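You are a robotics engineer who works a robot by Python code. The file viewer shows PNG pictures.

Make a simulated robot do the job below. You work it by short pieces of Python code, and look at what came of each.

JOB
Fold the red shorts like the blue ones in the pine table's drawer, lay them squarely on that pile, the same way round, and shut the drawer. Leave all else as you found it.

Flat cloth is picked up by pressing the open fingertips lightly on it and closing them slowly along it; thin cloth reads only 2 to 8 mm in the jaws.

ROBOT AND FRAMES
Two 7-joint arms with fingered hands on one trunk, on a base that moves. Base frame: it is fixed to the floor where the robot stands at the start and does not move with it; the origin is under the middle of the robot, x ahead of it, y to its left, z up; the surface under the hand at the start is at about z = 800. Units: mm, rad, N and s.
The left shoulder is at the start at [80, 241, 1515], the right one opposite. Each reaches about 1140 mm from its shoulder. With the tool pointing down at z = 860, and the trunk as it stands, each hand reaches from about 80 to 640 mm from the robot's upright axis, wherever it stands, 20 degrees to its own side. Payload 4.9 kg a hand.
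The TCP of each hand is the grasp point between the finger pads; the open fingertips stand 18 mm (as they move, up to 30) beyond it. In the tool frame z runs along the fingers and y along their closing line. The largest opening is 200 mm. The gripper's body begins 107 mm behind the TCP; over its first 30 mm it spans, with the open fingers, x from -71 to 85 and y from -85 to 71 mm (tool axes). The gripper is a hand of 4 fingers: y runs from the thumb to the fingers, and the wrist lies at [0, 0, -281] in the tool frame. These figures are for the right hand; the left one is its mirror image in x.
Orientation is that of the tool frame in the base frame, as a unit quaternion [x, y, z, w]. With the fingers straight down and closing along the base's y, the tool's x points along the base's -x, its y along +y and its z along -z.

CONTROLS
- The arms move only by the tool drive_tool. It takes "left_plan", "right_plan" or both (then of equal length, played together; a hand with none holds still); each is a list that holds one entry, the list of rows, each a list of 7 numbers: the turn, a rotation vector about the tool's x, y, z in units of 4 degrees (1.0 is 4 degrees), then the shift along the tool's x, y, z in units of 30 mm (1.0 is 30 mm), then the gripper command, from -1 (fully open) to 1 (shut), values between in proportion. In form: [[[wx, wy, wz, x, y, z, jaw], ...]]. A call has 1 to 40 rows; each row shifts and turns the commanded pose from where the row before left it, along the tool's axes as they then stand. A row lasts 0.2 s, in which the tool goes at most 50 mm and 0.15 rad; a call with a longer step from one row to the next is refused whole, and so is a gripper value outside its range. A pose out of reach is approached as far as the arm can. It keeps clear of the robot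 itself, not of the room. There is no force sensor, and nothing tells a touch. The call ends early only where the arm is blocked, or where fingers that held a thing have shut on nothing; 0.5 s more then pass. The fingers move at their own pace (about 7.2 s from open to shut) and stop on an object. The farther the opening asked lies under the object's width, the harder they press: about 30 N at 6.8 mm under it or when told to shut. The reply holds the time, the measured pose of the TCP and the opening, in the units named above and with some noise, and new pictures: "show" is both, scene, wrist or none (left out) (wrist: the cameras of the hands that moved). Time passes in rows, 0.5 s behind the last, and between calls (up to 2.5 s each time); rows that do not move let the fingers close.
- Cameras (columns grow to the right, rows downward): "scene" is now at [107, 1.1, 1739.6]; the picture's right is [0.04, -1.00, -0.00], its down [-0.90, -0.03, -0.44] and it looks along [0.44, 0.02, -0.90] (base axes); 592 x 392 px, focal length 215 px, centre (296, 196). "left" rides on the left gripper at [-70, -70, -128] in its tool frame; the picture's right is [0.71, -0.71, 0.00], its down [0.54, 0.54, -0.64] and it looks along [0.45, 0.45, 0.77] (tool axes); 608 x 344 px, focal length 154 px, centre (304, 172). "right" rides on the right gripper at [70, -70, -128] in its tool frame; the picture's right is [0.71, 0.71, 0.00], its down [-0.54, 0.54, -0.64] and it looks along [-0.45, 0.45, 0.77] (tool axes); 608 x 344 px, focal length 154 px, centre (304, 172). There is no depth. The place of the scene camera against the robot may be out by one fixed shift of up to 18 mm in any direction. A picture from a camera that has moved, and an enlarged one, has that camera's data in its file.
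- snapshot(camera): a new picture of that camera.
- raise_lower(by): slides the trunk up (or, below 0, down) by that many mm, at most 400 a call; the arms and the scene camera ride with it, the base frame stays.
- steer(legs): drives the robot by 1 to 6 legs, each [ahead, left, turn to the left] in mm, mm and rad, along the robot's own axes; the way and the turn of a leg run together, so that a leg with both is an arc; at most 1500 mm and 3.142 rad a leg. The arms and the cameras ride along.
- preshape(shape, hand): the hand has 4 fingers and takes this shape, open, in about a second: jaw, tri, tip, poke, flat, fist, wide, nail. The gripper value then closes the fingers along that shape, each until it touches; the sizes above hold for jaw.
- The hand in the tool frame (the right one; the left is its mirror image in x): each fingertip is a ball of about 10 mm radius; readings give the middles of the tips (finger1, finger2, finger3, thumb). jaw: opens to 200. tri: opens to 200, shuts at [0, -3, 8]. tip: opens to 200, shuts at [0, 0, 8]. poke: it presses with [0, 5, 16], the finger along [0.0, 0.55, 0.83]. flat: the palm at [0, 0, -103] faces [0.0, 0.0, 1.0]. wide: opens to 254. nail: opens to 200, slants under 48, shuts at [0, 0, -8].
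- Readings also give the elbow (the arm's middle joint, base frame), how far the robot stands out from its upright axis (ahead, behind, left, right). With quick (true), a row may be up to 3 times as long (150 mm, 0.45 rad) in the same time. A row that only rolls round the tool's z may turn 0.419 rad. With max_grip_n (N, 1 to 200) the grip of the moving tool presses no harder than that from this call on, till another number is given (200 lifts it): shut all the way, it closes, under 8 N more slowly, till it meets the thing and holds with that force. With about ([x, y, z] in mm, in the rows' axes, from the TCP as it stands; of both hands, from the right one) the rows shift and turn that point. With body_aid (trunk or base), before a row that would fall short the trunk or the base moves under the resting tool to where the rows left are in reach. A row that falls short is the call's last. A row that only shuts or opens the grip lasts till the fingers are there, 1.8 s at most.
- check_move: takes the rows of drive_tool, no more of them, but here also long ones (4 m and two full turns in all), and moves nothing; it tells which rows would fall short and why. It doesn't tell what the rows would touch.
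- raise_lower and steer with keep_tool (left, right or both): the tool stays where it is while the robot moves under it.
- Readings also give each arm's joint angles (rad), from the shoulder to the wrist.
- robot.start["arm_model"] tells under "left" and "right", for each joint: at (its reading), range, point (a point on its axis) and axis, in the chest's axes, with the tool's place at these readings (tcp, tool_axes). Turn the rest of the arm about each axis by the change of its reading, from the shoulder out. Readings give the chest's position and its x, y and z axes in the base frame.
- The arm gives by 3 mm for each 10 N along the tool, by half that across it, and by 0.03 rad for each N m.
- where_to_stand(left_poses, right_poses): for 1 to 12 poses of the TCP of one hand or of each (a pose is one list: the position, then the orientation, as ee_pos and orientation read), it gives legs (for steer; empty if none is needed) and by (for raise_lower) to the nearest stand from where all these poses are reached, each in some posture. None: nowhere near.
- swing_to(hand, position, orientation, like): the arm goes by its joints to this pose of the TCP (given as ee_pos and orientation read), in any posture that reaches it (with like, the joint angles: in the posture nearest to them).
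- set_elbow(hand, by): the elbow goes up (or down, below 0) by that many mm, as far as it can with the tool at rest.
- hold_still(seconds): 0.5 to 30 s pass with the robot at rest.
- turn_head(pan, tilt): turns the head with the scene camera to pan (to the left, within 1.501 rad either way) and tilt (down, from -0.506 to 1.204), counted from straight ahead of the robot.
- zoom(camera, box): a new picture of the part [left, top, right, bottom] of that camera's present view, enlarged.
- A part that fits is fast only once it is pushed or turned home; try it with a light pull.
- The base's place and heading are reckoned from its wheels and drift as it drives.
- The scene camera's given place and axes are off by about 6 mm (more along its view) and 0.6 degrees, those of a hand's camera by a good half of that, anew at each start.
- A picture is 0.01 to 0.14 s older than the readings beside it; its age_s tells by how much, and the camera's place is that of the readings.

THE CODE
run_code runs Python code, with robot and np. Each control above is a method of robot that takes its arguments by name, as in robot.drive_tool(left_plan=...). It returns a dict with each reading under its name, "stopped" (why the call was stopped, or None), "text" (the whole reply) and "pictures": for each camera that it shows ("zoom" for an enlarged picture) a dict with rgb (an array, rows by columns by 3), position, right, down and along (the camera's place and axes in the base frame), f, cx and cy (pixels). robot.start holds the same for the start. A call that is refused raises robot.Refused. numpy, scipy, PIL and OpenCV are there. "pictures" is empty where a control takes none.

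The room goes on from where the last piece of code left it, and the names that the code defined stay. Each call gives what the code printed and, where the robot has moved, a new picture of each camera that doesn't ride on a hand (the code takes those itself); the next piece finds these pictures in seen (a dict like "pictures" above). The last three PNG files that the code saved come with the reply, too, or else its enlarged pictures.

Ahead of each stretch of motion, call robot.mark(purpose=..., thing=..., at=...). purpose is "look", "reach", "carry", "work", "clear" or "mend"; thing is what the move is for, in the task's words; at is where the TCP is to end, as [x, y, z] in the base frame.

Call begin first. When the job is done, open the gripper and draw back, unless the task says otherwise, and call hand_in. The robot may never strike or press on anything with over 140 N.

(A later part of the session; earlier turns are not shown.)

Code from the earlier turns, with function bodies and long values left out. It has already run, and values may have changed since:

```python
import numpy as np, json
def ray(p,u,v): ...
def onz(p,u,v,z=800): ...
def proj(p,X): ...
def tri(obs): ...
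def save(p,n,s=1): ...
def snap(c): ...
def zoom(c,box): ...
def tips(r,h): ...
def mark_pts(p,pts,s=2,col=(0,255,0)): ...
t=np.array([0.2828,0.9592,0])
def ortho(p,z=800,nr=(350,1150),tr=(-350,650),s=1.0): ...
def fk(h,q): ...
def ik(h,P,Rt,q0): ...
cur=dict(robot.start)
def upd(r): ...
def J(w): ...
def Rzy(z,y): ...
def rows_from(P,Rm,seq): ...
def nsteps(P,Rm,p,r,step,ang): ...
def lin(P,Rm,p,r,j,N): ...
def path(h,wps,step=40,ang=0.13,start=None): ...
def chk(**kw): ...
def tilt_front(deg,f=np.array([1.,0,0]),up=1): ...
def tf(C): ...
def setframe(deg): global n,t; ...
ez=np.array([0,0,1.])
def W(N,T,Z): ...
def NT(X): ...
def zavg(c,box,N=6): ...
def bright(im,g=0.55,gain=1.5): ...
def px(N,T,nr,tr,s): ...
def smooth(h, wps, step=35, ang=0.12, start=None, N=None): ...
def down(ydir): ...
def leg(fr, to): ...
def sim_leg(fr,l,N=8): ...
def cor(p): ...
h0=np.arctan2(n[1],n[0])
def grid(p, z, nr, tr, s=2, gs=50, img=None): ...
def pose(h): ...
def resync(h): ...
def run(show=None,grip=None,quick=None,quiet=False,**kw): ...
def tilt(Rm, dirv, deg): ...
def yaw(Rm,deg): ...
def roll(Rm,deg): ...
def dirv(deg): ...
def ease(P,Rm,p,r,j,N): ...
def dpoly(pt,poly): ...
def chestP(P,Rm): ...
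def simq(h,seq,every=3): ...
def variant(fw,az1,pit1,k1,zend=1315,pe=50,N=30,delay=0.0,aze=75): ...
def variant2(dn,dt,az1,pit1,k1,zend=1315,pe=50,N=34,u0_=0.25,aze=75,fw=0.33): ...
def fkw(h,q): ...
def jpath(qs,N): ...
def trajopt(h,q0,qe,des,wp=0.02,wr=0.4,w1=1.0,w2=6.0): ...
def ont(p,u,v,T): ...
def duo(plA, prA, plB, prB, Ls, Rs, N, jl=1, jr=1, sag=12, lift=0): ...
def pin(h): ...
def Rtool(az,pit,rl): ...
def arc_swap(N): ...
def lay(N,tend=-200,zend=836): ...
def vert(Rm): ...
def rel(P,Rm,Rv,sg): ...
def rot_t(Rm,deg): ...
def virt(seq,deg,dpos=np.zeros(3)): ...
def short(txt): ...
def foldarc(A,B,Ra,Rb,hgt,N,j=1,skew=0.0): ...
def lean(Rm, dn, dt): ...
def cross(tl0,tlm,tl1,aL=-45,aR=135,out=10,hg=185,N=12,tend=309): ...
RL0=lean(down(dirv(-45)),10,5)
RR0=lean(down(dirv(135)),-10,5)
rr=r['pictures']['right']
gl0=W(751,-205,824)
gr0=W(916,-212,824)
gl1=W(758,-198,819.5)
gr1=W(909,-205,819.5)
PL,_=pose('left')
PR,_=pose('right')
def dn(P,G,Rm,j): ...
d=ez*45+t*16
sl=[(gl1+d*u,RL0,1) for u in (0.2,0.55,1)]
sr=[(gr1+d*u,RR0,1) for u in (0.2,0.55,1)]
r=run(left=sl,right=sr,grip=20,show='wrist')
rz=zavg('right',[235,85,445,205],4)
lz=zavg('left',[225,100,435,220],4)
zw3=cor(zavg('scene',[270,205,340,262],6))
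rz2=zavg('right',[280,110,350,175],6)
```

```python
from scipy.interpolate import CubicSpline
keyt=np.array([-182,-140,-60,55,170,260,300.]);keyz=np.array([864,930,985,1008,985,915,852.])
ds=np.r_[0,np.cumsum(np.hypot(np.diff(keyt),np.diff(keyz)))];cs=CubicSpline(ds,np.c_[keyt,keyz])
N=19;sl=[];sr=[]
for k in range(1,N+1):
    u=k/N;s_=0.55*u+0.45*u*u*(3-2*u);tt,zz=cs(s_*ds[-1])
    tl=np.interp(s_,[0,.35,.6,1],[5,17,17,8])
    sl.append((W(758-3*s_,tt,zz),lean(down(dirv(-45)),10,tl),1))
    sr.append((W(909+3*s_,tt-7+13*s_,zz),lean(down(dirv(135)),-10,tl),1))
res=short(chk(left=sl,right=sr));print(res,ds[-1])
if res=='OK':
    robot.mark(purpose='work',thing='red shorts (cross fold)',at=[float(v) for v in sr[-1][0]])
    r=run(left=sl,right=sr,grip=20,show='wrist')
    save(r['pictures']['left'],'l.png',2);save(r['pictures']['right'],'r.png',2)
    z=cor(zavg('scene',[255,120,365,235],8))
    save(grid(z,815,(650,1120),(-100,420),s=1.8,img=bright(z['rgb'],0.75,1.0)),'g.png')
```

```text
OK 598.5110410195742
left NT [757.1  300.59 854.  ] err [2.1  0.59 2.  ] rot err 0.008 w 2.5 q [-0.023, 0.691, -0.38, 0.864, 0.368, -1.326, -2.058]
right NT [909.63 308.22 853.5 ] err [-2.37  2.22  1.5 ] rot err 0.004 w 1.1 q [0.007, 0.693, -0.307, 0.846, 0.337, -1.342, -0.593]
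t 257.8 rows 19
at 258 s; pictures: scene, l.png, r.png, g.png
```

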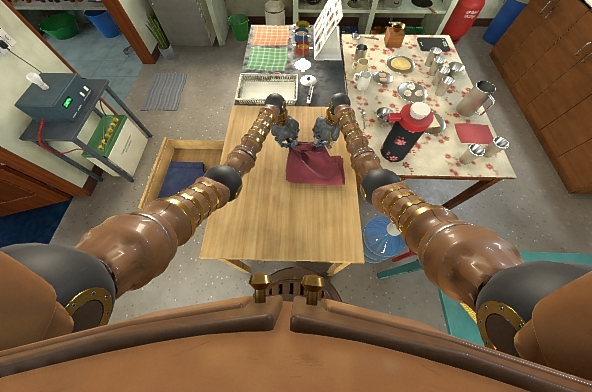

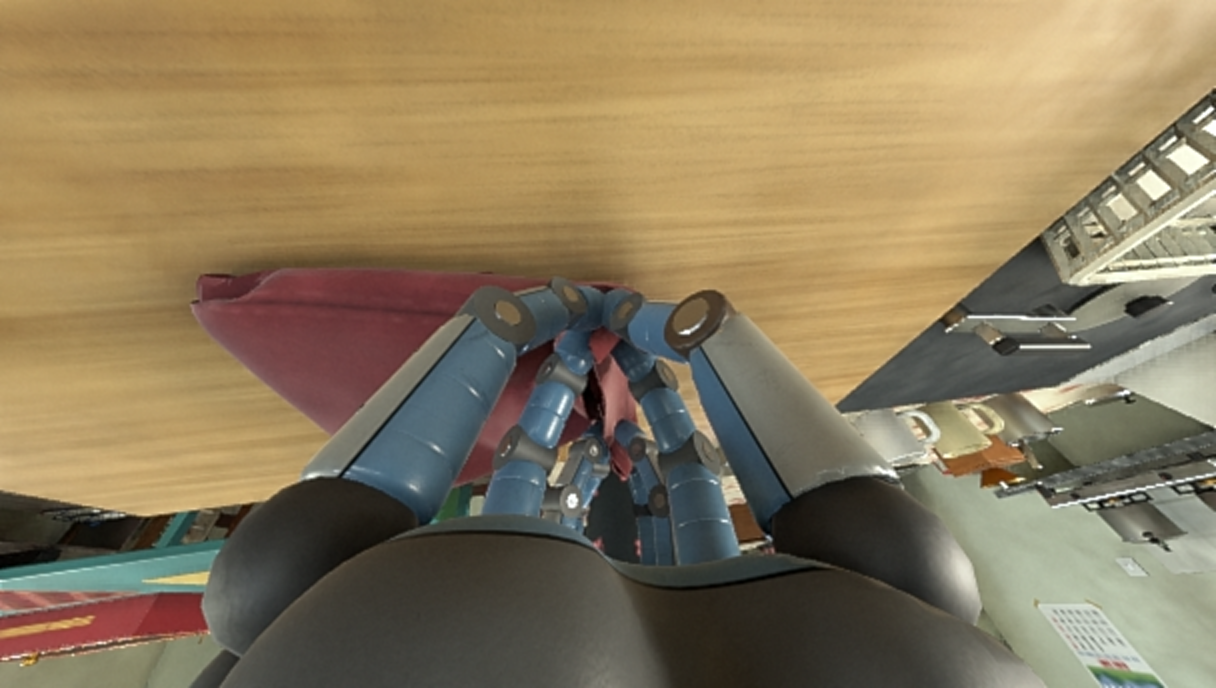

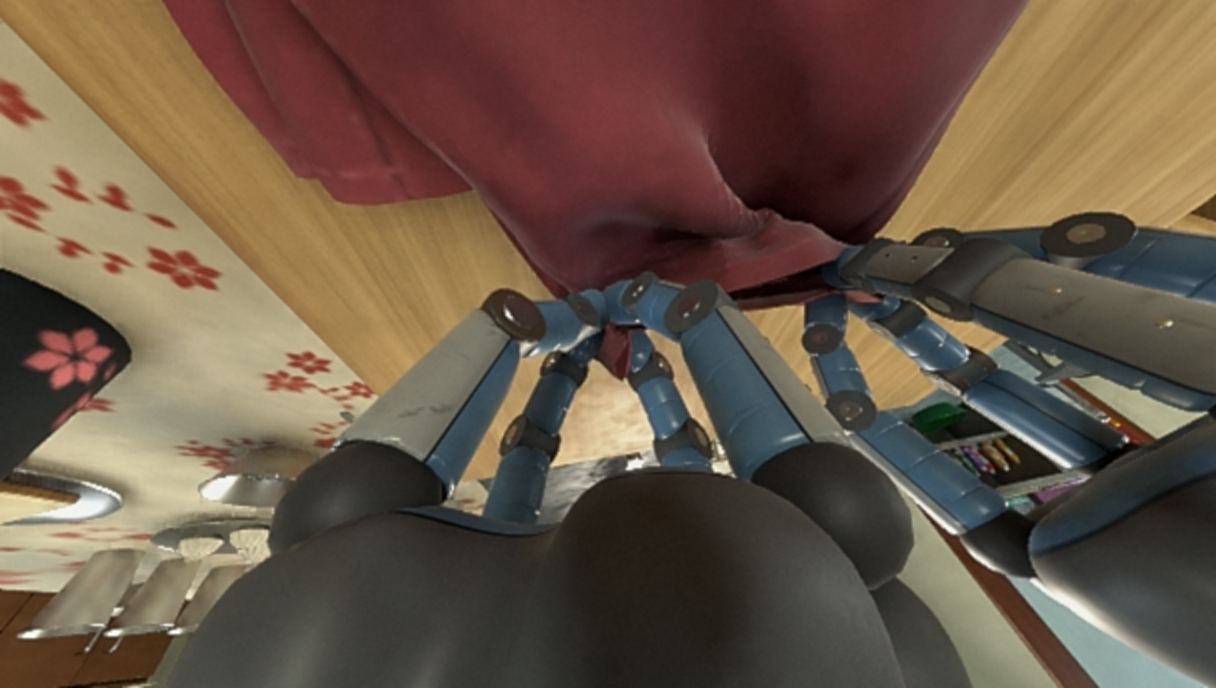

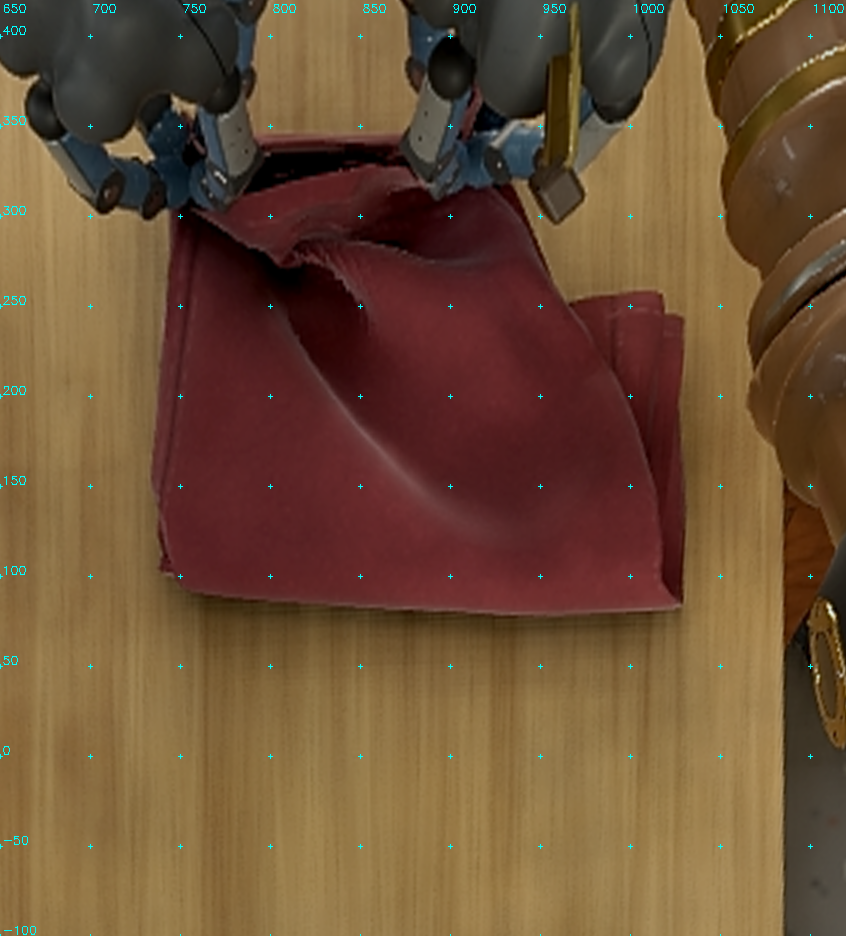

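```python
lz=zavg('left',[240,125,360,245],5);save(bright(lz['rgb'],0.55,1),'a.png',2)
rz=zavg('right',[230,60,470,200],5);save(bright(rz['rgb'],0.55,1),'b.png',2)
zs=cor(zavg('scene',[276,130,352,190],8));save(bright(zs['rgb'],0.55,1),'c.png',2)
```

```text
at 258 s; pictures: a.png, b.png, c.png
```

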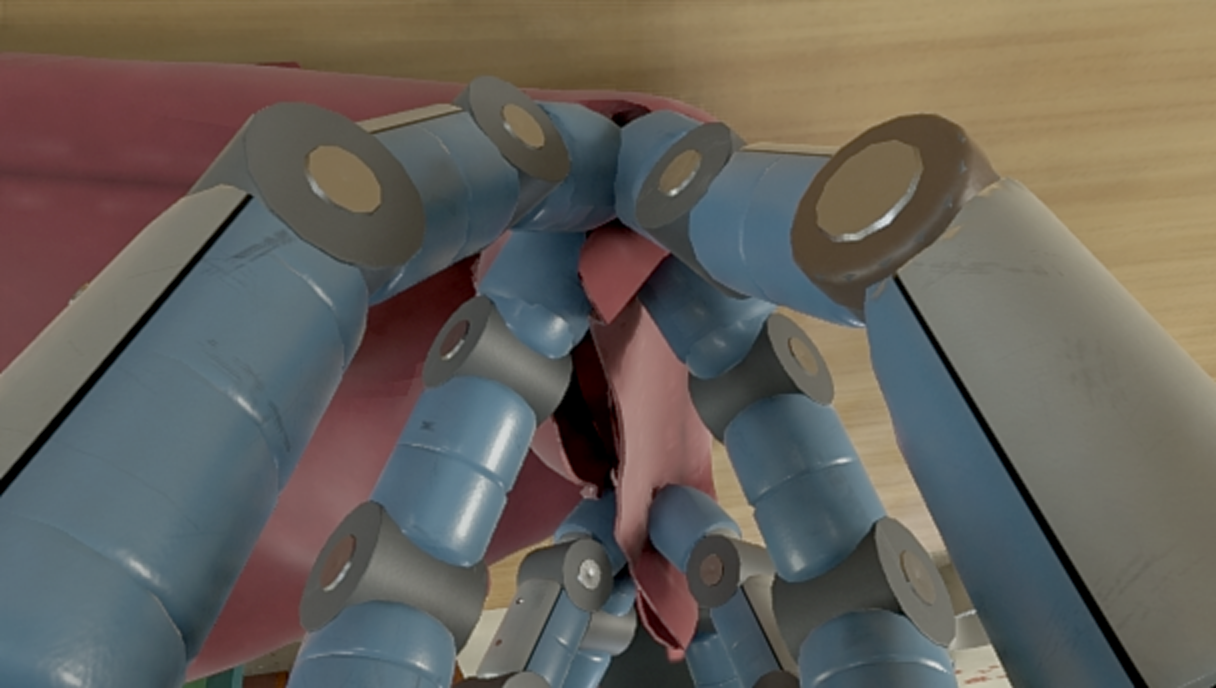

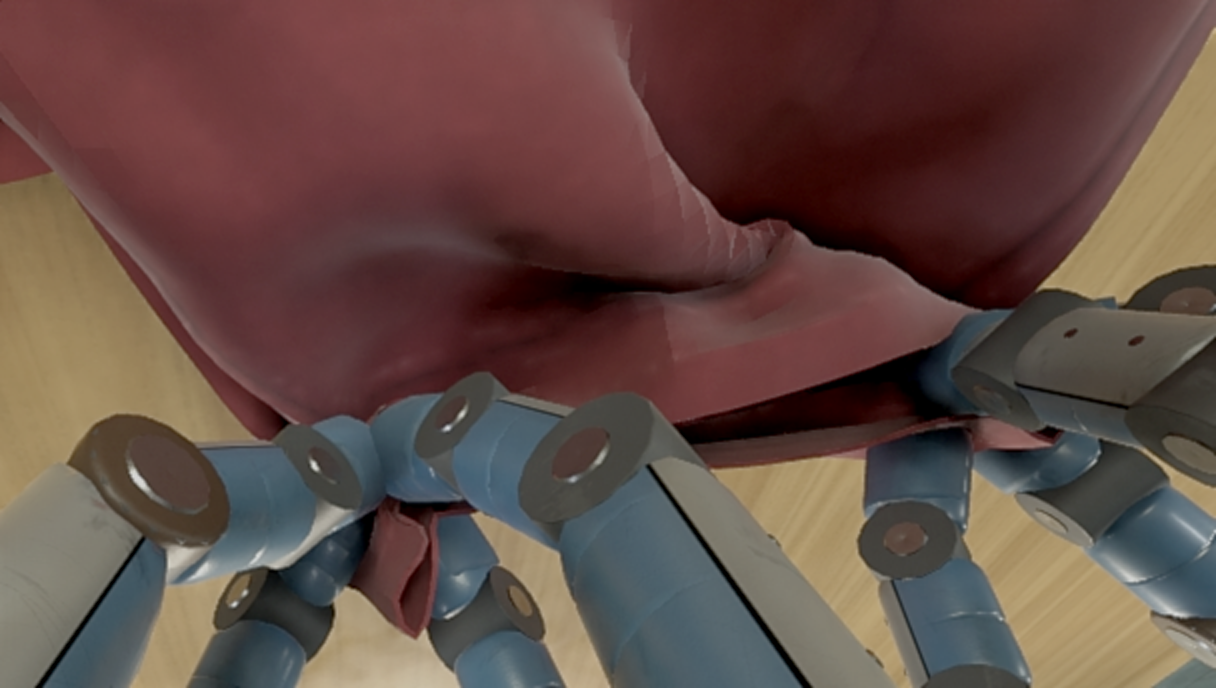

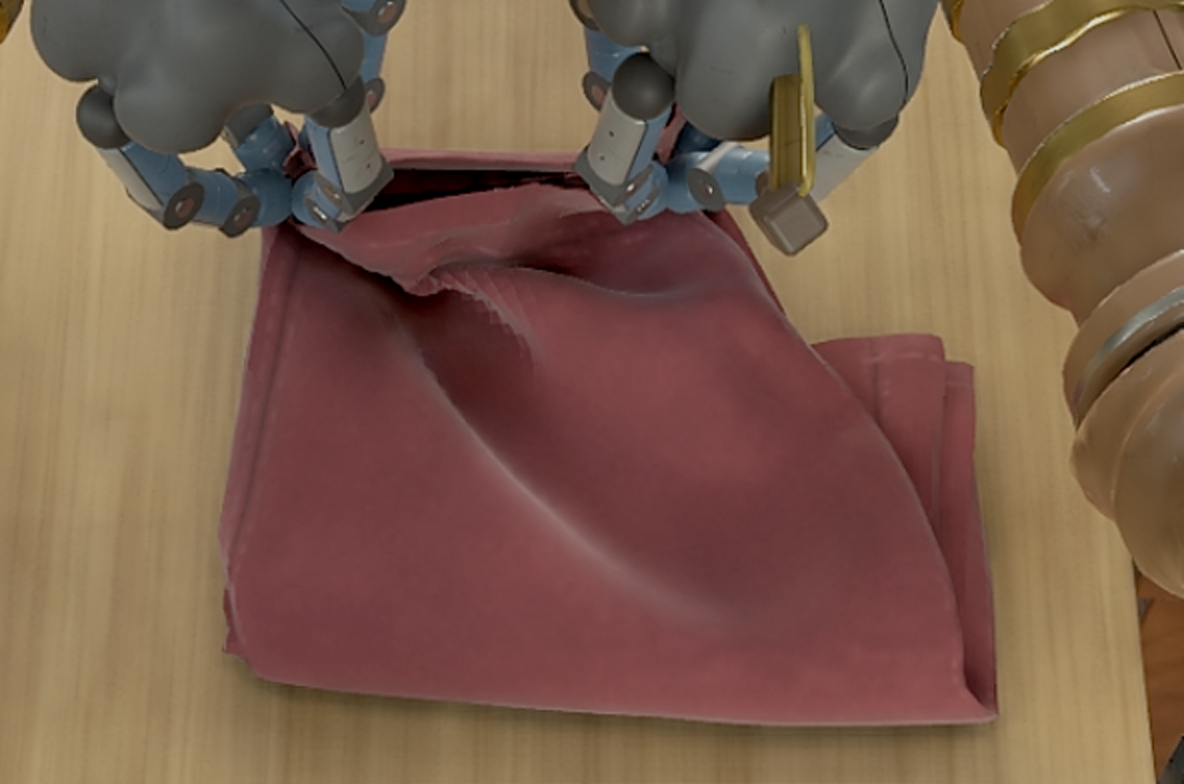

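```python
def HL(tl,o=10): return lean(down(dirv(-45)),o,tl)
def HR(tl,o=10): return lean(down(dirv(135)),-o,tl)
sl=[(W(753,309,849),HL(9),1),(W(751,318,844),HL(10),1),(W(751,318,844),HL(10),J(30))]
sr=[(W(914,316,849),HR(9),1),(W(917,325,844),HR(10),1),(W(917,325,844),HR(10),J(30))]
for tt,zz,tl in [(330,845,13),(343,846,16),(356,847,19),(366,855,21),(368,880,22),(360,915,22)]:
    sl.append((W(755,tt,zz),HL(tl),J(44)));sr.append((W(913,tt+6,zz),HR(tl),J(44)))
res=short(chk(left=sl,right=sr));print(res)
if res=='OK':
    robot.mark(purpose='work',thing='red shorts (waistband)',at=[float(v) for v in sr[-3][0]])
    r=run(left=sl,right=sr,grip=20,show='wrist')
    save(r['pictures']['left'],'l.png',2);save(r['pictures']['right'],'r.png',2)
    z=cor(zavg('scene',[255,115,365,230],8))
    save(grid(z,815,(650,1120),(-50,450),s=1.8,img=bright(z['rgb'],0.7,1.0)),'g.png')
```

```text
OK
left NT [755.49 358.86 916.1 ] err [ 0.49 -1.14  1.1 ] rot err 0.003 w 41.9 q [0.007, 0.665, -0.403, 1.025, 0.274, -1.227, -2.021]
right NT [912.28 364.55 916.3 ] err [-0.72 -1.45  1.3 ] rot err 0.001 w 43.6 q [0.028, 0.654, -0.311, 1.026, 0.262, -1.243, -0.565]
t 261.9 rows 9
at 262 s; pictures: scene, l.png, r.png, g.png
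```

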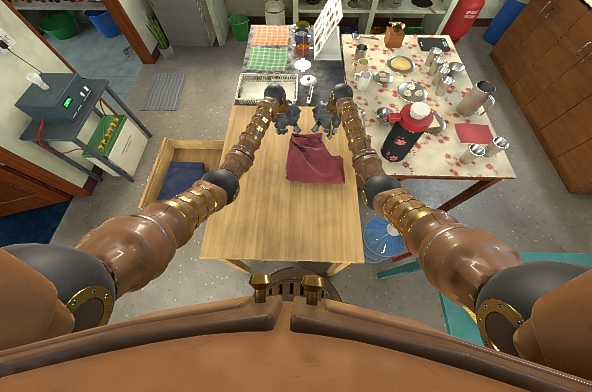

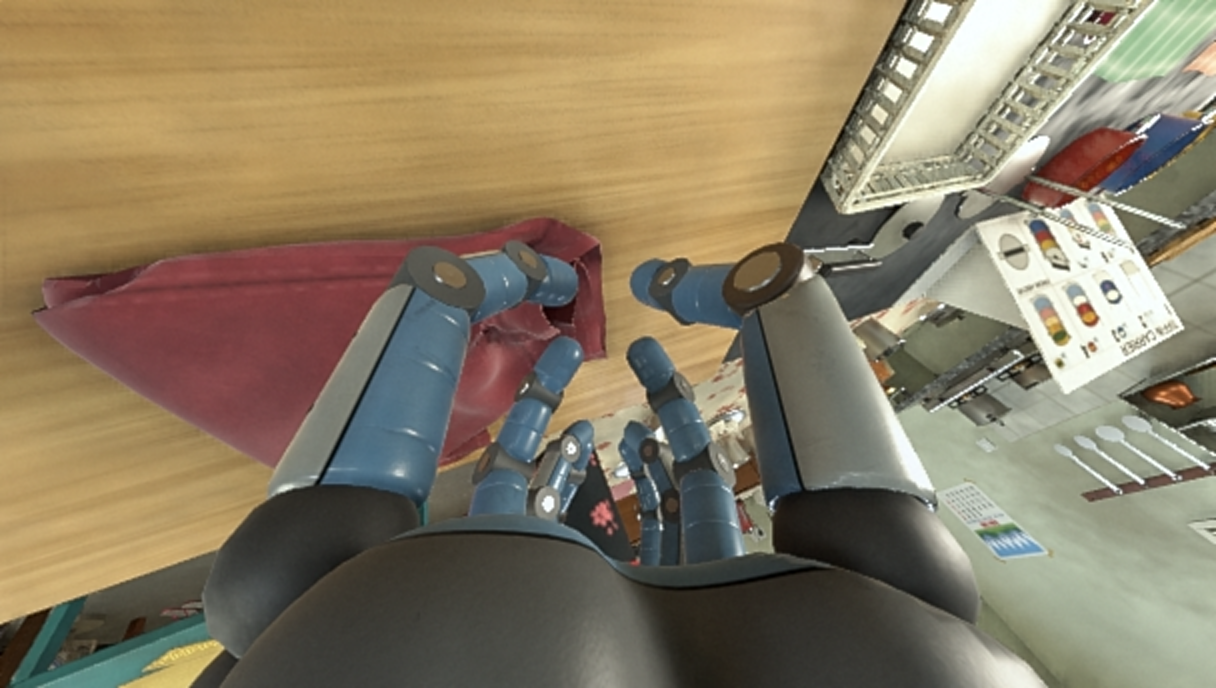

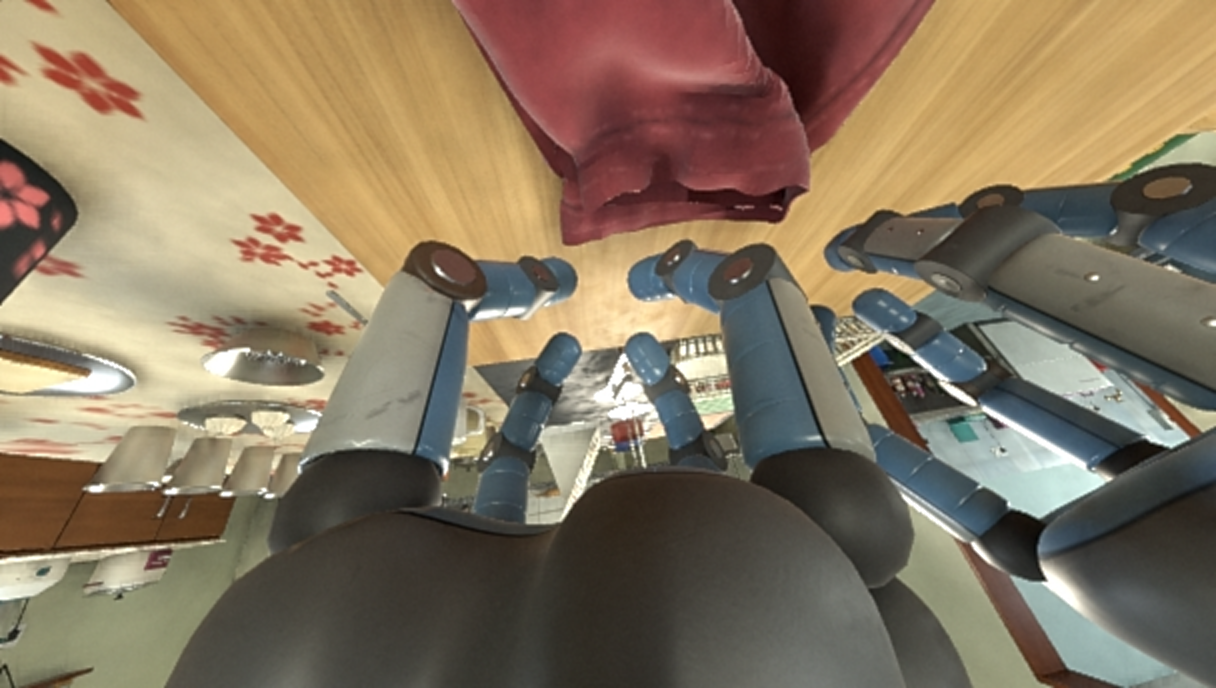

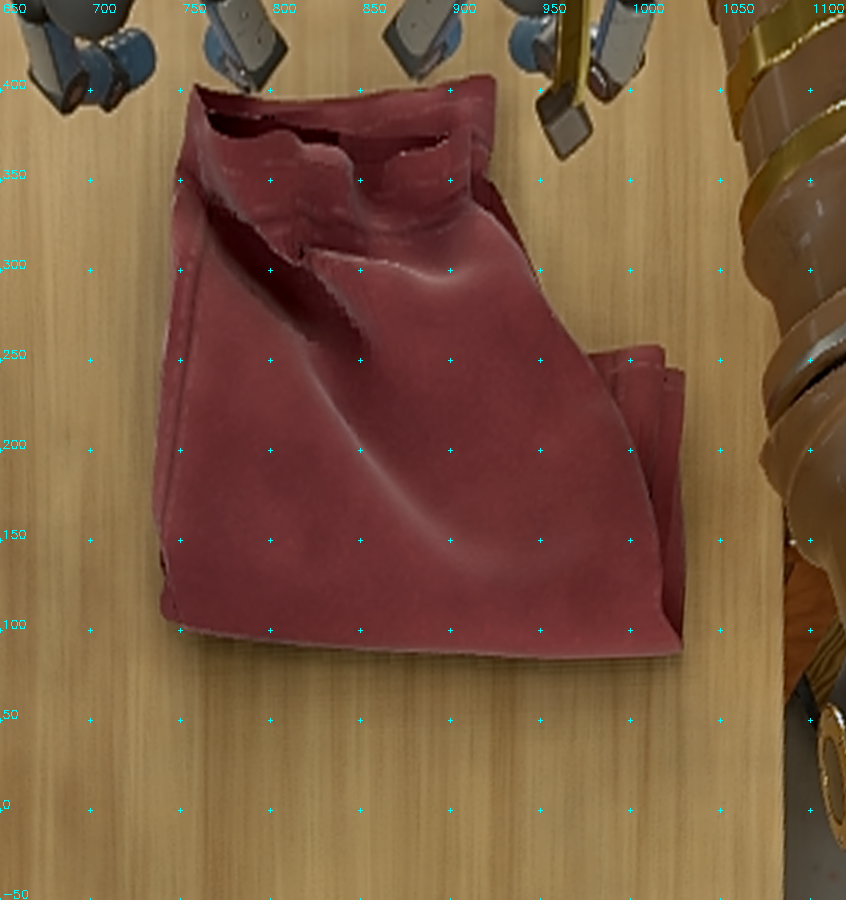

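```python
lz=zavg('left',[200,95,330,205],5);save(bright(lz['rgb'],0.55,1),'a.png',2)
rz=zavg('right',[240,10,450,135],5);save(bright(rz['rgb'],0.55,1),'b.png',2)
zs=cor(zavg('scene',[278,124,342,168],8));save(bright(zs['rgb'],0.55,1),'c.png',2)
```

```text
at 262 s; pictures: a.png, b.png, c.png
```

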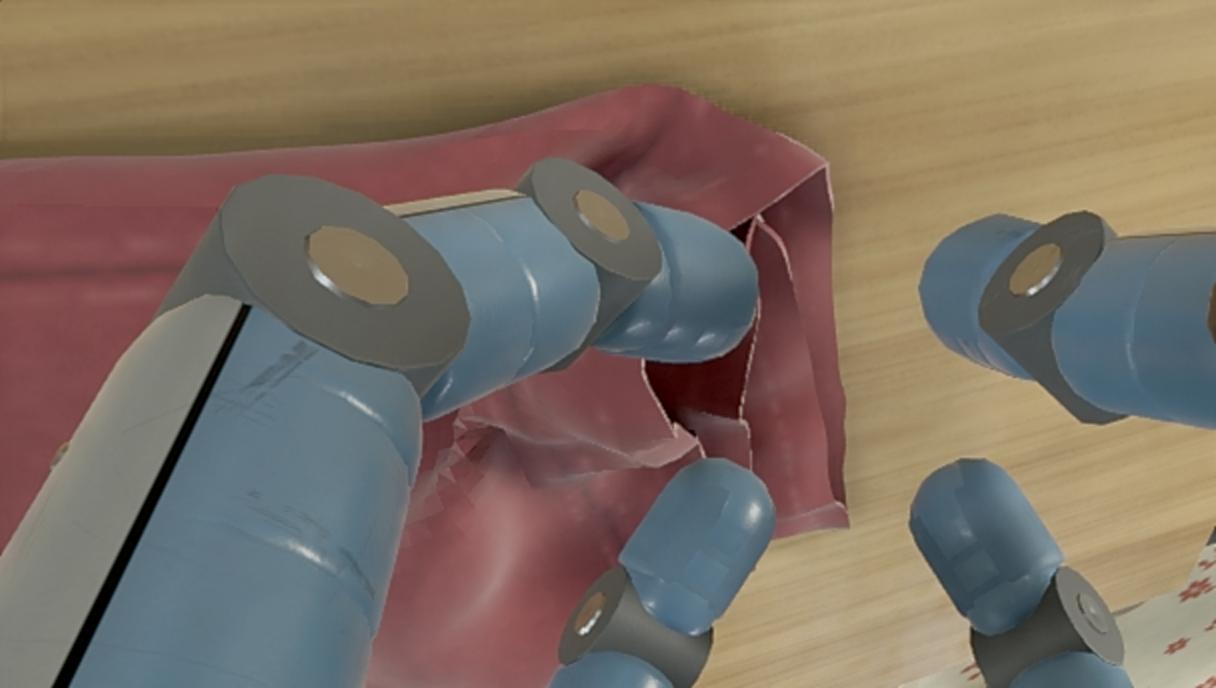

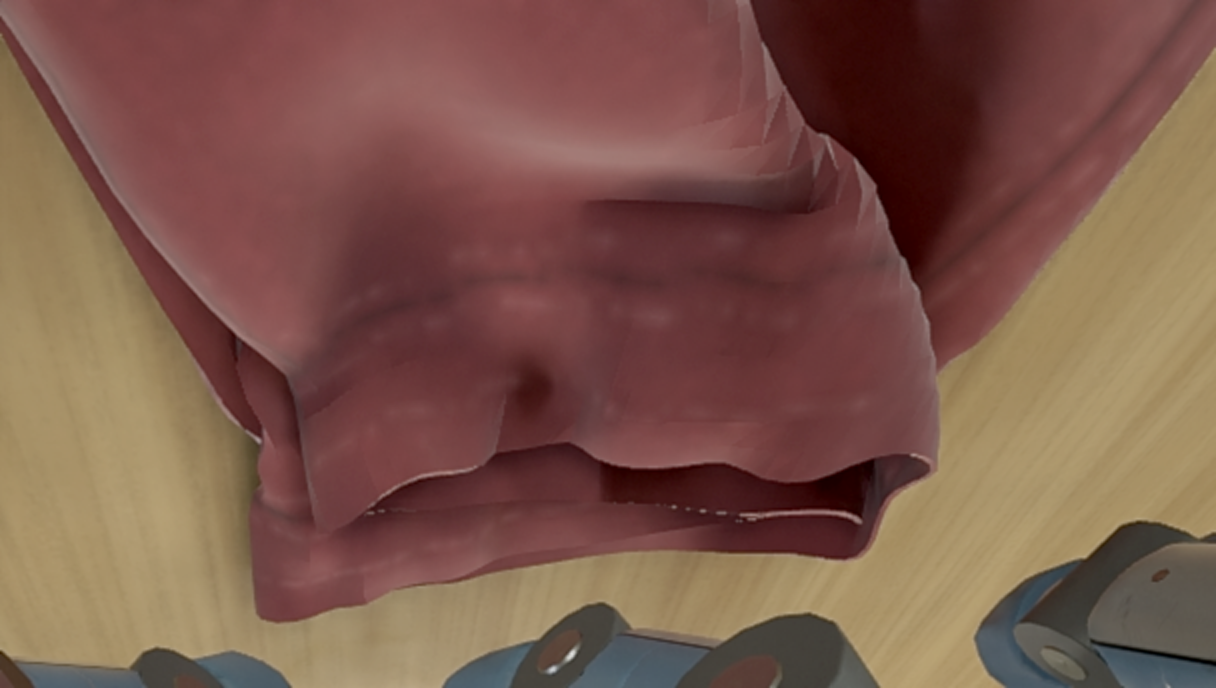

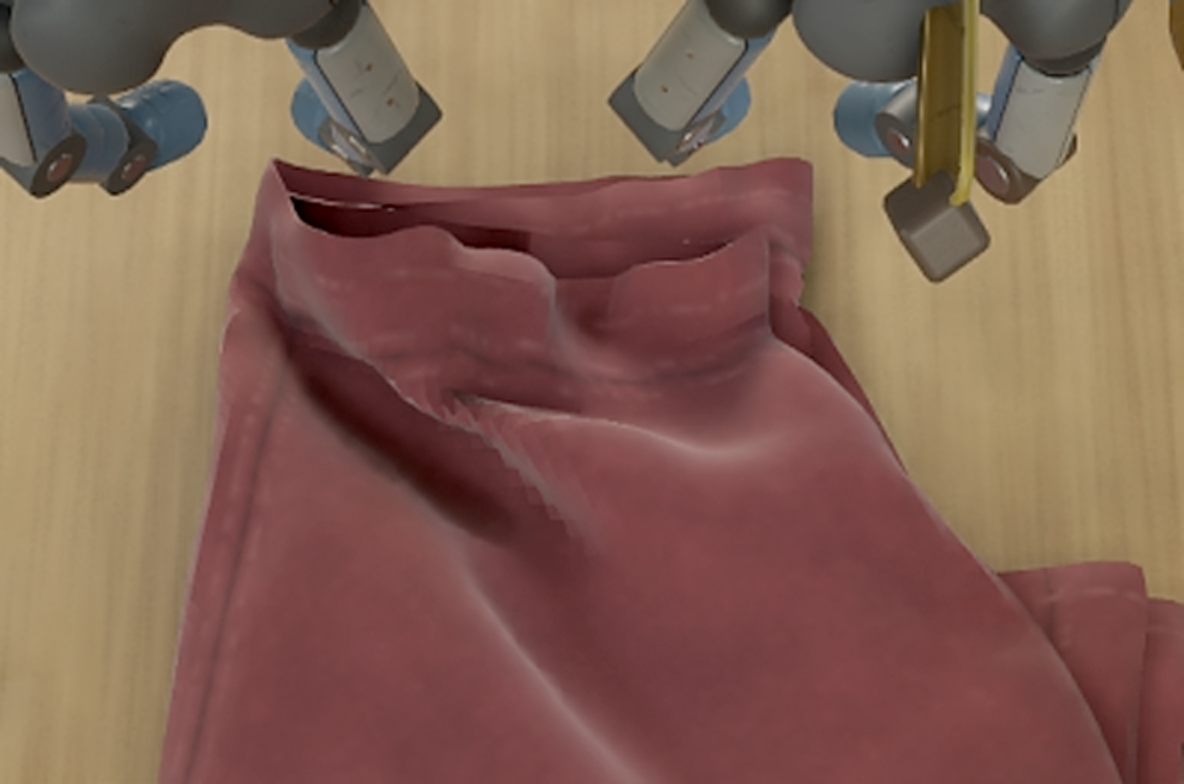

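```python
def T3(nm,*obs):
    X,e=tri([(p,u/2,v/2) for p,u,v in obs]);print(nm,NT(X),[list(x) for x in e])
T3('centre corner low',(lz,828,163),(rz,860,556),(zs,274,158))
T3('inner layer centre corner',(lz,757,215),(rz,862,520))
T3('lower half side corner',(lz,848,525),(rz,262,618),(zs,810,160))
T3('upper half side corner',(rz,322,532),(zs,768,228))
T3('pucker',(lz,460,420),(rz,825,135),(zs,450,415))
T3('top edge dip',(rz,570,443),(zs,553,275))
T3('top edge hump',(rz,800,480),(zs,435,226))
T3('band base right',(rz,292,372),(zs,772,338))
print(NT(np.array(zs['position'])))
```

```text
centre corner low [759.64 387.86 828.08] [[np.float64(0.2), np.float64(-0.7)], [np.float64(-0.0), np.float64(5.6)], [np.float64(0.7), np.float64(5.1)]]
inner layer centre corner [769.64 369.91 829.3 ] [[np.float64(0.9), np.float64(0.4)], [np.float64(0.4), np.float64(-0.9)]]
lower half side corner [926.47 405.87 811.29] [[np.float64(2.0), np.float64(0.6)], [np.float64(3.6), np.float64(4.3)], [np.float64(1.9), np.float64(6.9)]]
upper half side corner [910.62 367.23 825.68] [[np.float64(2.1), np.float64(6.4)], [np.float64(0.9), np.float64(5.1)]]
pucker [816.39 292.35 824.86] [[np.float64(5.7), np.float64(1.2)], [np.float64(7.8), np.float64(5.9)], [np.float64(2.4), np.float64(7.7)]]
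top edge dip [846.22 358.94 811.4 ] [[np.float64(1.5), np.float64(7.1)], [np.float64(1.0), np.float64(5.5)]]
top edge hump [809.02 343.79 850.2 ] [[np.float64(-0.2), np.float64(6.7)], [np.float64(0.1), np.float64(4.7)]]
band base right [913.5  331.51 819.3 ] [[np.float64(6.1), np.float64(5.7)], [np.float64(3.6), np.float64(3.8)]]
[ 805.86 -427.56 1735.1 ]
at 262 s; pictures: none, as the robot has not moved
```

```python
RLa=HL(14);RRa=HR(14)
gl0=W(750,361,827);gr0=W(911,369,829)
gl1=W(751,360,821);gr1=W(908,368,821)
PL,RLc=pose('left');PR,RRc=pose('right')
sl=smooth('left',[(gl0+ez*22,RLa,J(46),28),(gl0,RLa,J(46),12)],N=5)
sr=smooth('right',[(gr0+ez*22,RRa,J(60),28),(gr0,RRa,J(60),12)],N=5)
sl+=lin(gl0,RLa,gl1,RLa,1,7)+[(gl1,RLa,1)]*3
sr+=lin(gr0,RRa,gr1,RRa,1,9)+[(gr1,RRa,1)]*1
up_l=[(gl1+(ez*42-t*14)*u,RLa,1) for u in (0.2,0.55,1)];up_r=[(gr1+(ez*42-t*14)*u,RRa,1) for u in (0.2,0.55,1)]
res=short(chk(left=sl+up_l,right=sr+up_r));print(res)
if res=='OK':
    robot.mark(purpose='mend',thing='red shorts (cross fold too deep)',at=[float(v) for v in gr1])
    r=run(left=sl+[(gl1,RLa,1)]+up_l,right=sr+[(gr1,RRa,1)]+up_r,grip=20,show='wrist')
    print(r['left_fingertips'],r['right_fingertips'])
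    lz=zavg('left',[215,100,395,240],4);save(bright(lz['rgb'],0.55,1),'a.png',2)
    rz=zavg('right',[230,60,470,200],4);save(bright(rz['rgb'],0.55,1),'b.png',2)
    zs=cor(zavg('scene',[274,120,354,190],6));save(bright(zs['rgb'],0.55,1),'c.png',2)
```

```text
OK
left NT [751.12 344.77 864.  ] err [ 0.12 -1.23  1.  ] rot err 0.002 w 1.1 q [-0.037, 0.742, -0.361, 0.778, 0.34, -1.203, -2.084]
right NT [907.52 350.34 865.  ] err [-0.48 -3.66  2.  ] rot err 0.003 w 0.0 q [0.094, 0.77, -0.578, 0.778, 0.489, -1.18, -0.513]
t 270.3 rows 19
[[-9.3, -0.6, 10.4], [1.1, 16.0, 8.1], [12.8, 0.7, 9.2], [-0.1, -10.7, 9.0]] [[14.4, 2.9, 8.8], [2.2, 7.7, 12.4], [-9.0, -1.4, 9.2], [0.2, -11.7, 8.4]]
at 271 s; pictures: scene, a.png, b.png, c.png
```

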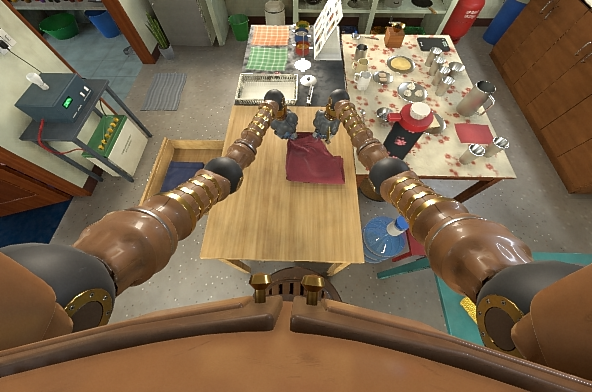

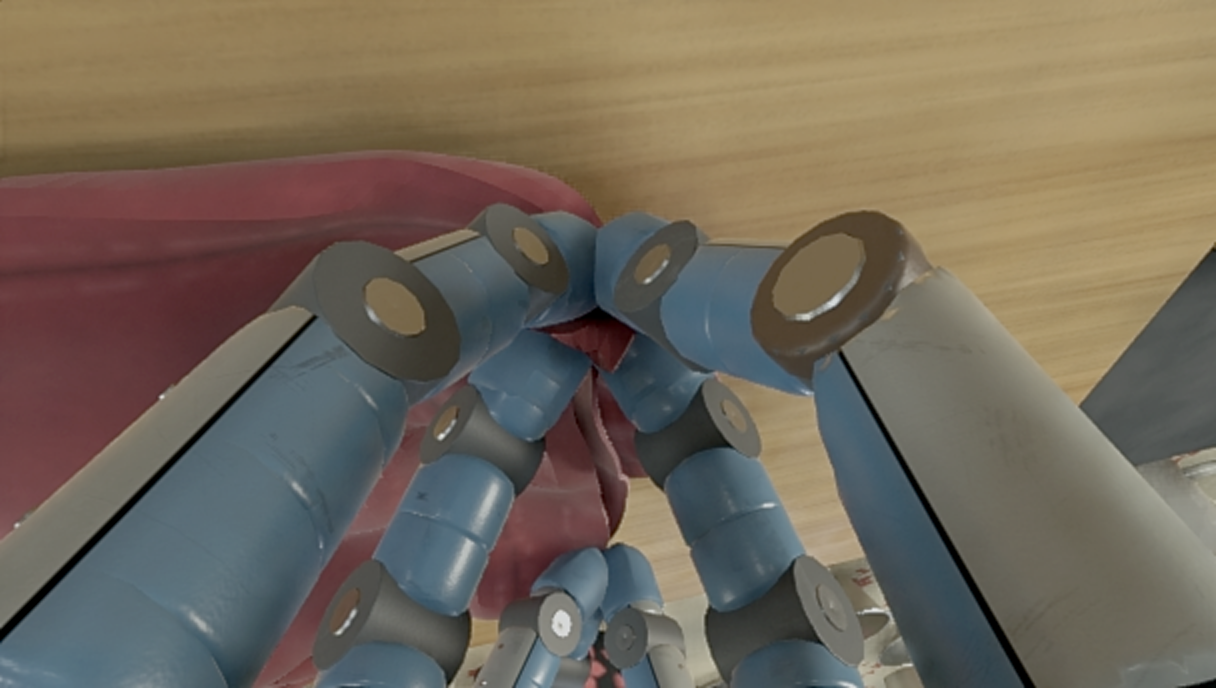

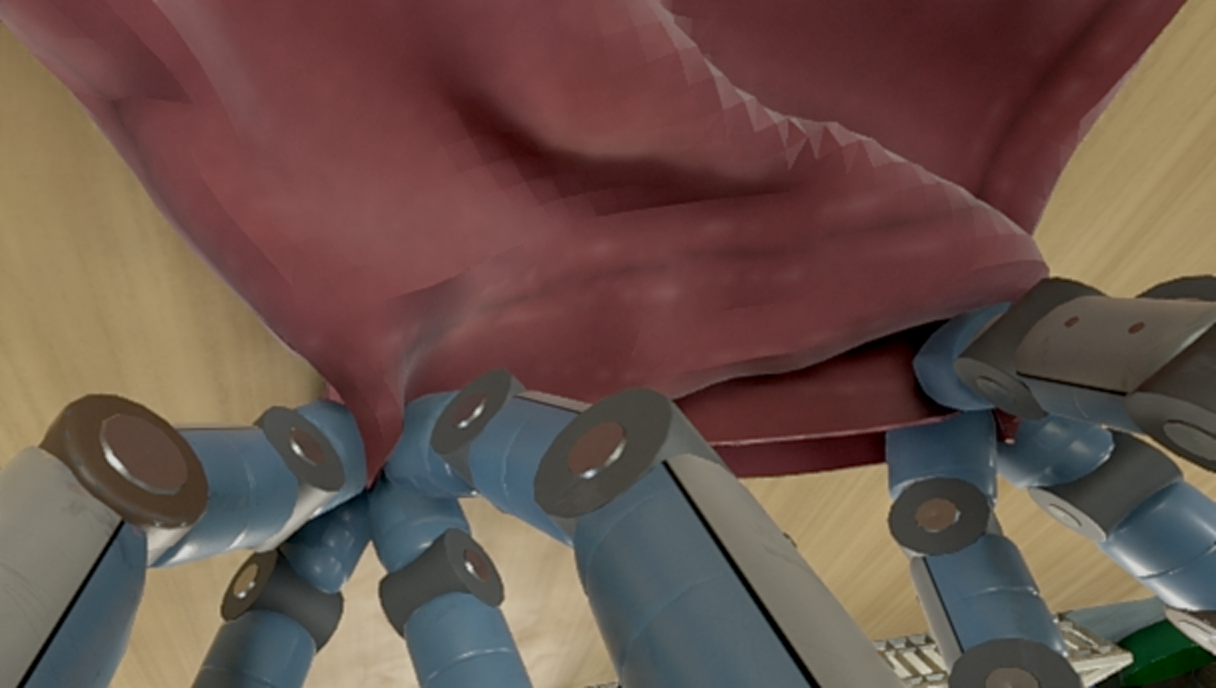

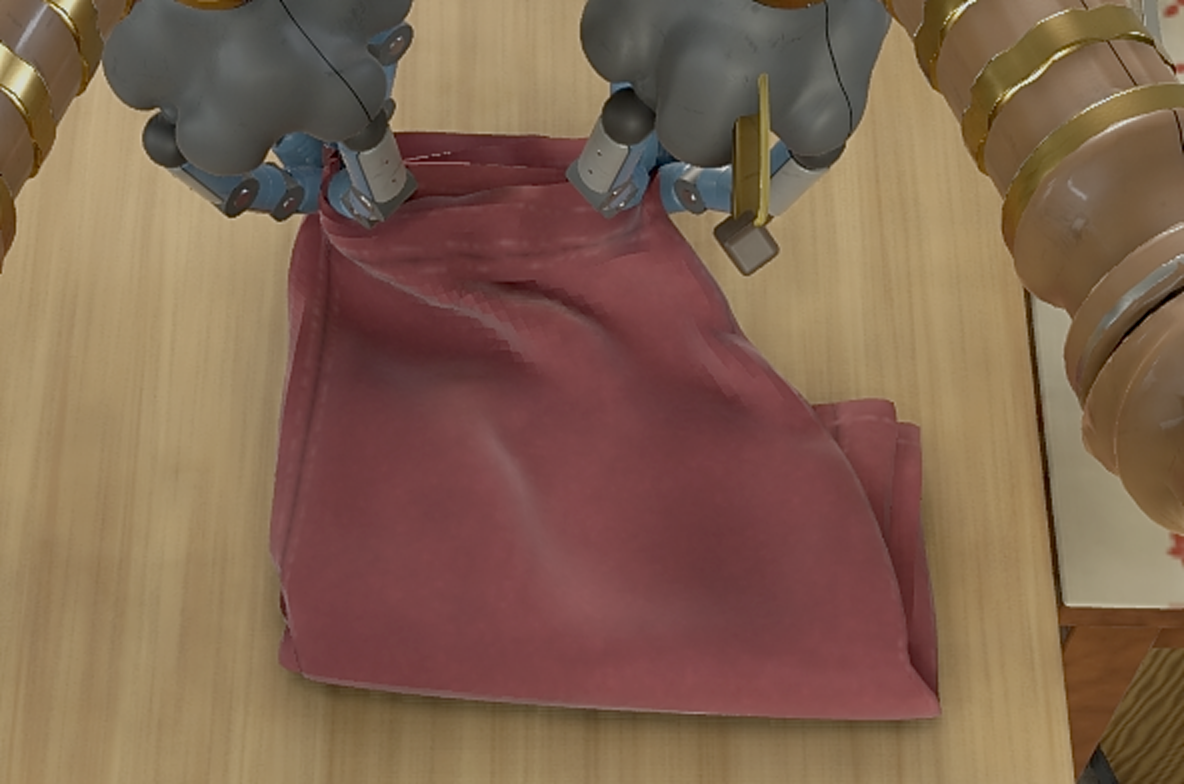

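```python
for zz in (805,815,830,845): print(zz,NT(onz(lz,642/2,476/2,zz)),NT(onz(rz,745/2,477/2,zz)),NT(onz(rz,880/2,465/2,zz)),NT(onz(zs,560/2,138/2,zz)),NT(onz(zs,410/2,132/2,zz)),NT(onz(rz,328/2,388/2,zz)))
lz2=zavg('left',[280,160,340,240],6);save(bright(lz2['rgb'],0.5,1),'a.png',2)
rz2=zavg('right',[270,120,330,175],6);save(bright(rz2['rgb'],0.5,1),'b.png',2)
rz3=zavg('right',[120,0,330,160],4);save(bright(rz3['rgb'],0.55,1),'c.png',2)
```

```text
805 [924.99 380.84 805.  ] [758.91 429.36 805.  ] [702.63 432.17 805.  ] [864.2  420.53 805.  ] [789.04 422.12 805.  ] [910.77 366.31 805.  ]
815 [907.25 376.89 815.  ] [769.43 416.37 815.  ] [716.69 419.01 815.  ] [863.57 411.43 815.  ] [789.22 413.   815.  ] [911.71 357.3  815.  ]
830 [880.64 370.98 830.  ] [785.19 396.9  830.  ] [737.78 399.27 830.  ] [862.64 397.77 830.  ] [789.49 399.32 830.  ] [913.13 343.78 830.  ]
845 [854.03 365.06 845.  ] [800.96 377.43 845.  ] [758.87 379.53 845.  ] [861.7  384.12 845.  ] [789.76 385.63 845.  ] [914.55 330.27 845.  ]
at 271 s; pictures: a.png, b.png, c.png
```

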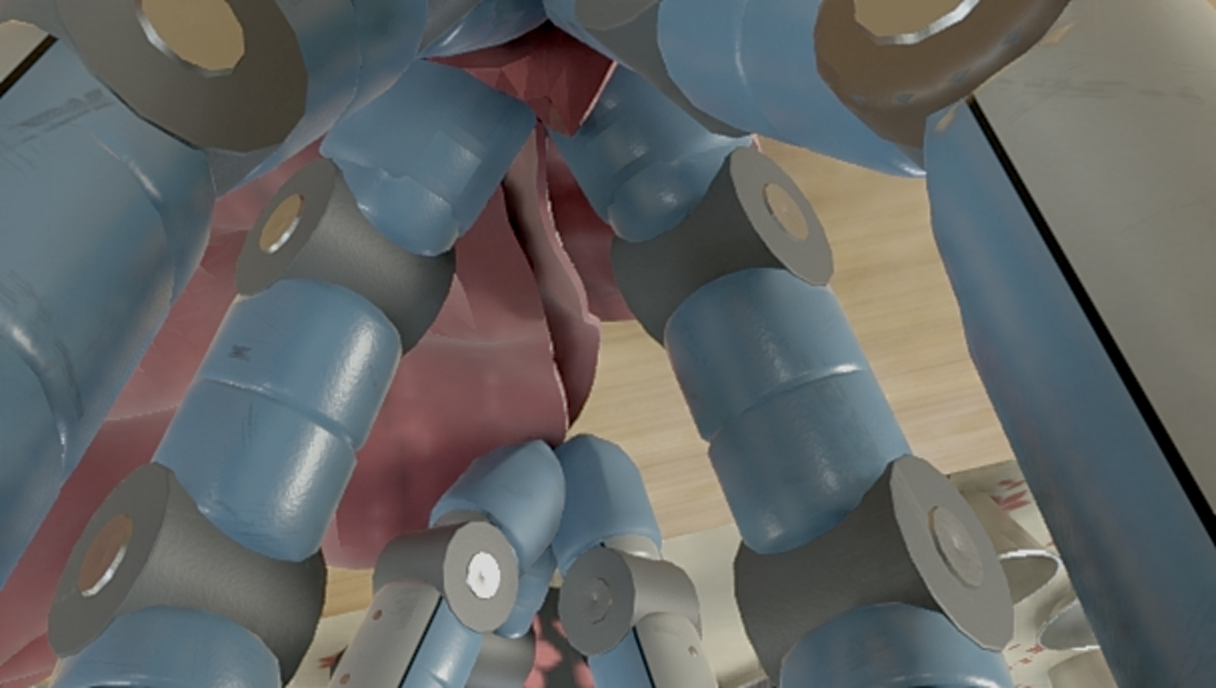

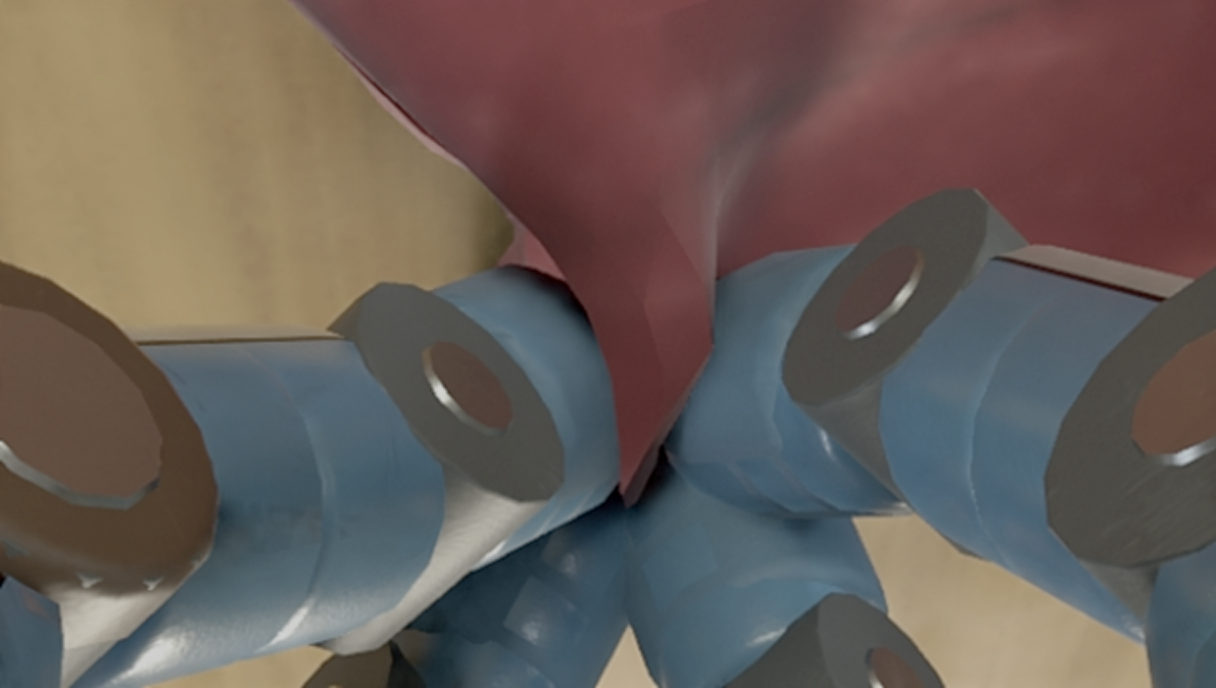

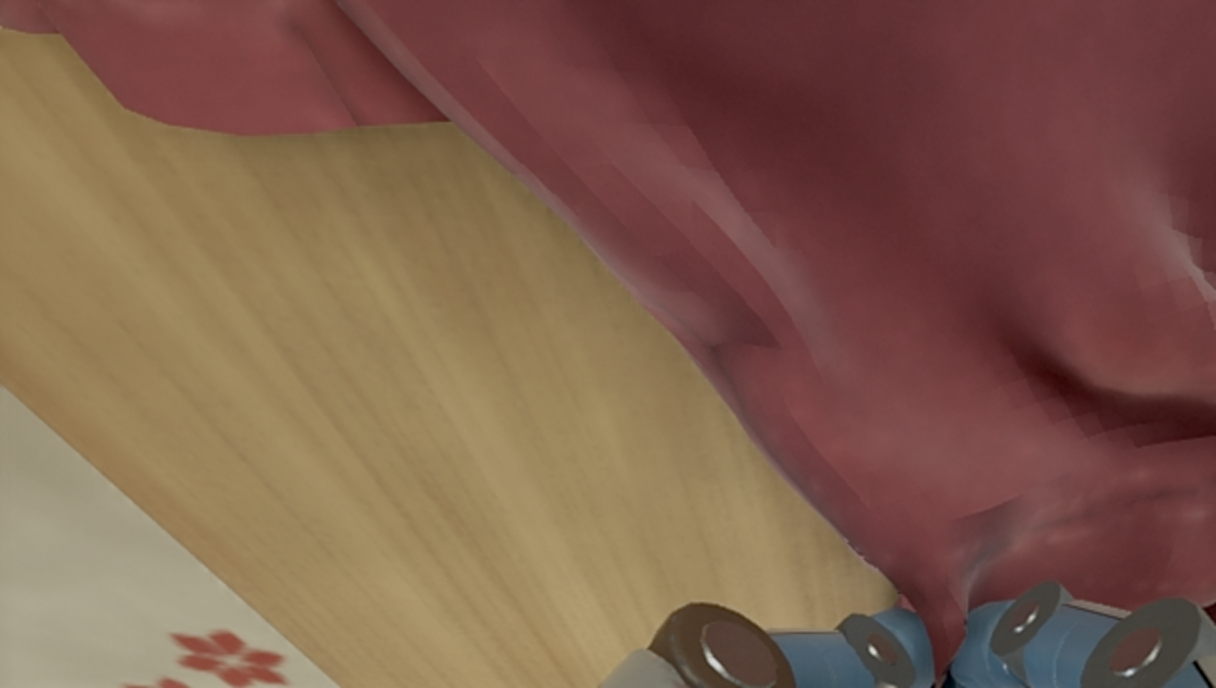

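```python
RRv=HR(0,0);
PL,_=pose('left');PR,_=pose('right')
a=W(912,356,842);b=W(897,363,856)
for tl in (0,2,4,6):
    RRv=HR(tl,0)
    sr=lin(PR,RRa,a,RRa,1,2)+[(a,RRa,J(30))]+lin(a,RRa,b,RRv,J(56),4)
    sl=lin(PL,RLa,W(749,355,838),RLa,1,2)
    sl+= [sl[-1]]*(len(sr)-len(sl))
    print(tl,short(chk(left=sl+[sl[-1]]*2,right=sr+lin(b,RRv,W(893,363,815),RRv,J(56),2))))
```

```text
0 right 6: the arm is stretched
2 right 6: the arm is stretched
4 right 6: the arm is stretched
6 right 6: the arm is stretched
at 271 s; pictures: scene
```

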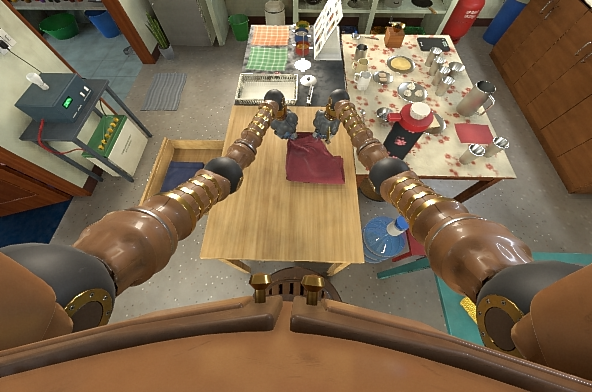

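```python
print([NT(onz(rr,u/2,v/2,0)) for u,v in [(478,74),(496,76),(497,97),(725,73),(724,92)]])
print('base rim',[NT(onz(rr,u/2,v/2,zz)) for u,v in [(600,99)] for zz in (0,100,200,300)])
base=np.array([*cur['robot x, y, heading'][:2],0]);hd=cur['robot x, y, heading'][2]
for st,hh in [((765,-460),100),((760,-470),102)]:
    deg=np.degrees(h0+np.radians(hh)-hd);dpos=W(*st,0)-base
    RRv=HR(-3,0)
    sr=[(PR,RRa,1),(b,RRv,J(56)),(W(893,363,815),RRv,1)];sl=[(PL,RLa,1),(W(749,355,838),RLa,1),(W(749,355,838),RLa,1)]
    for tt,zz,tl in [(335,880,10),(270,965,18),(190,1020,25),(60,1048,28),(230,950,15),(294,830,5)]:
        sr.append((W(910,tt,zz),HR(tl,5),1));sl.append((W(745,tt,zz),HL(tl+6),1))
    print(st,hh,short(chk(left=virt(sl,deg,dpos),right=virt(sr,deg,dpos))))
```

```text
[array([1074.02, -260.21,    0.  ]), array([1033.99, -256.49,    0.  ]), array([1041.05, -217.54,    0.  ]), array([ 454.48, -259.81,    0.  ]), array([ 445.97, -221.25,    0.  ])]
base rim [array([ 784.88, -210.53,    0.  ]), array([ 800.64, -221.88,  100.  ]), array([ 816.39, -233.24,  200.  ]), array([ 832.14, -244.59,  300.  ])]
(765, -460) 100 OK
(760, -470) 102 OK
at 271 s; pictures: scene
```

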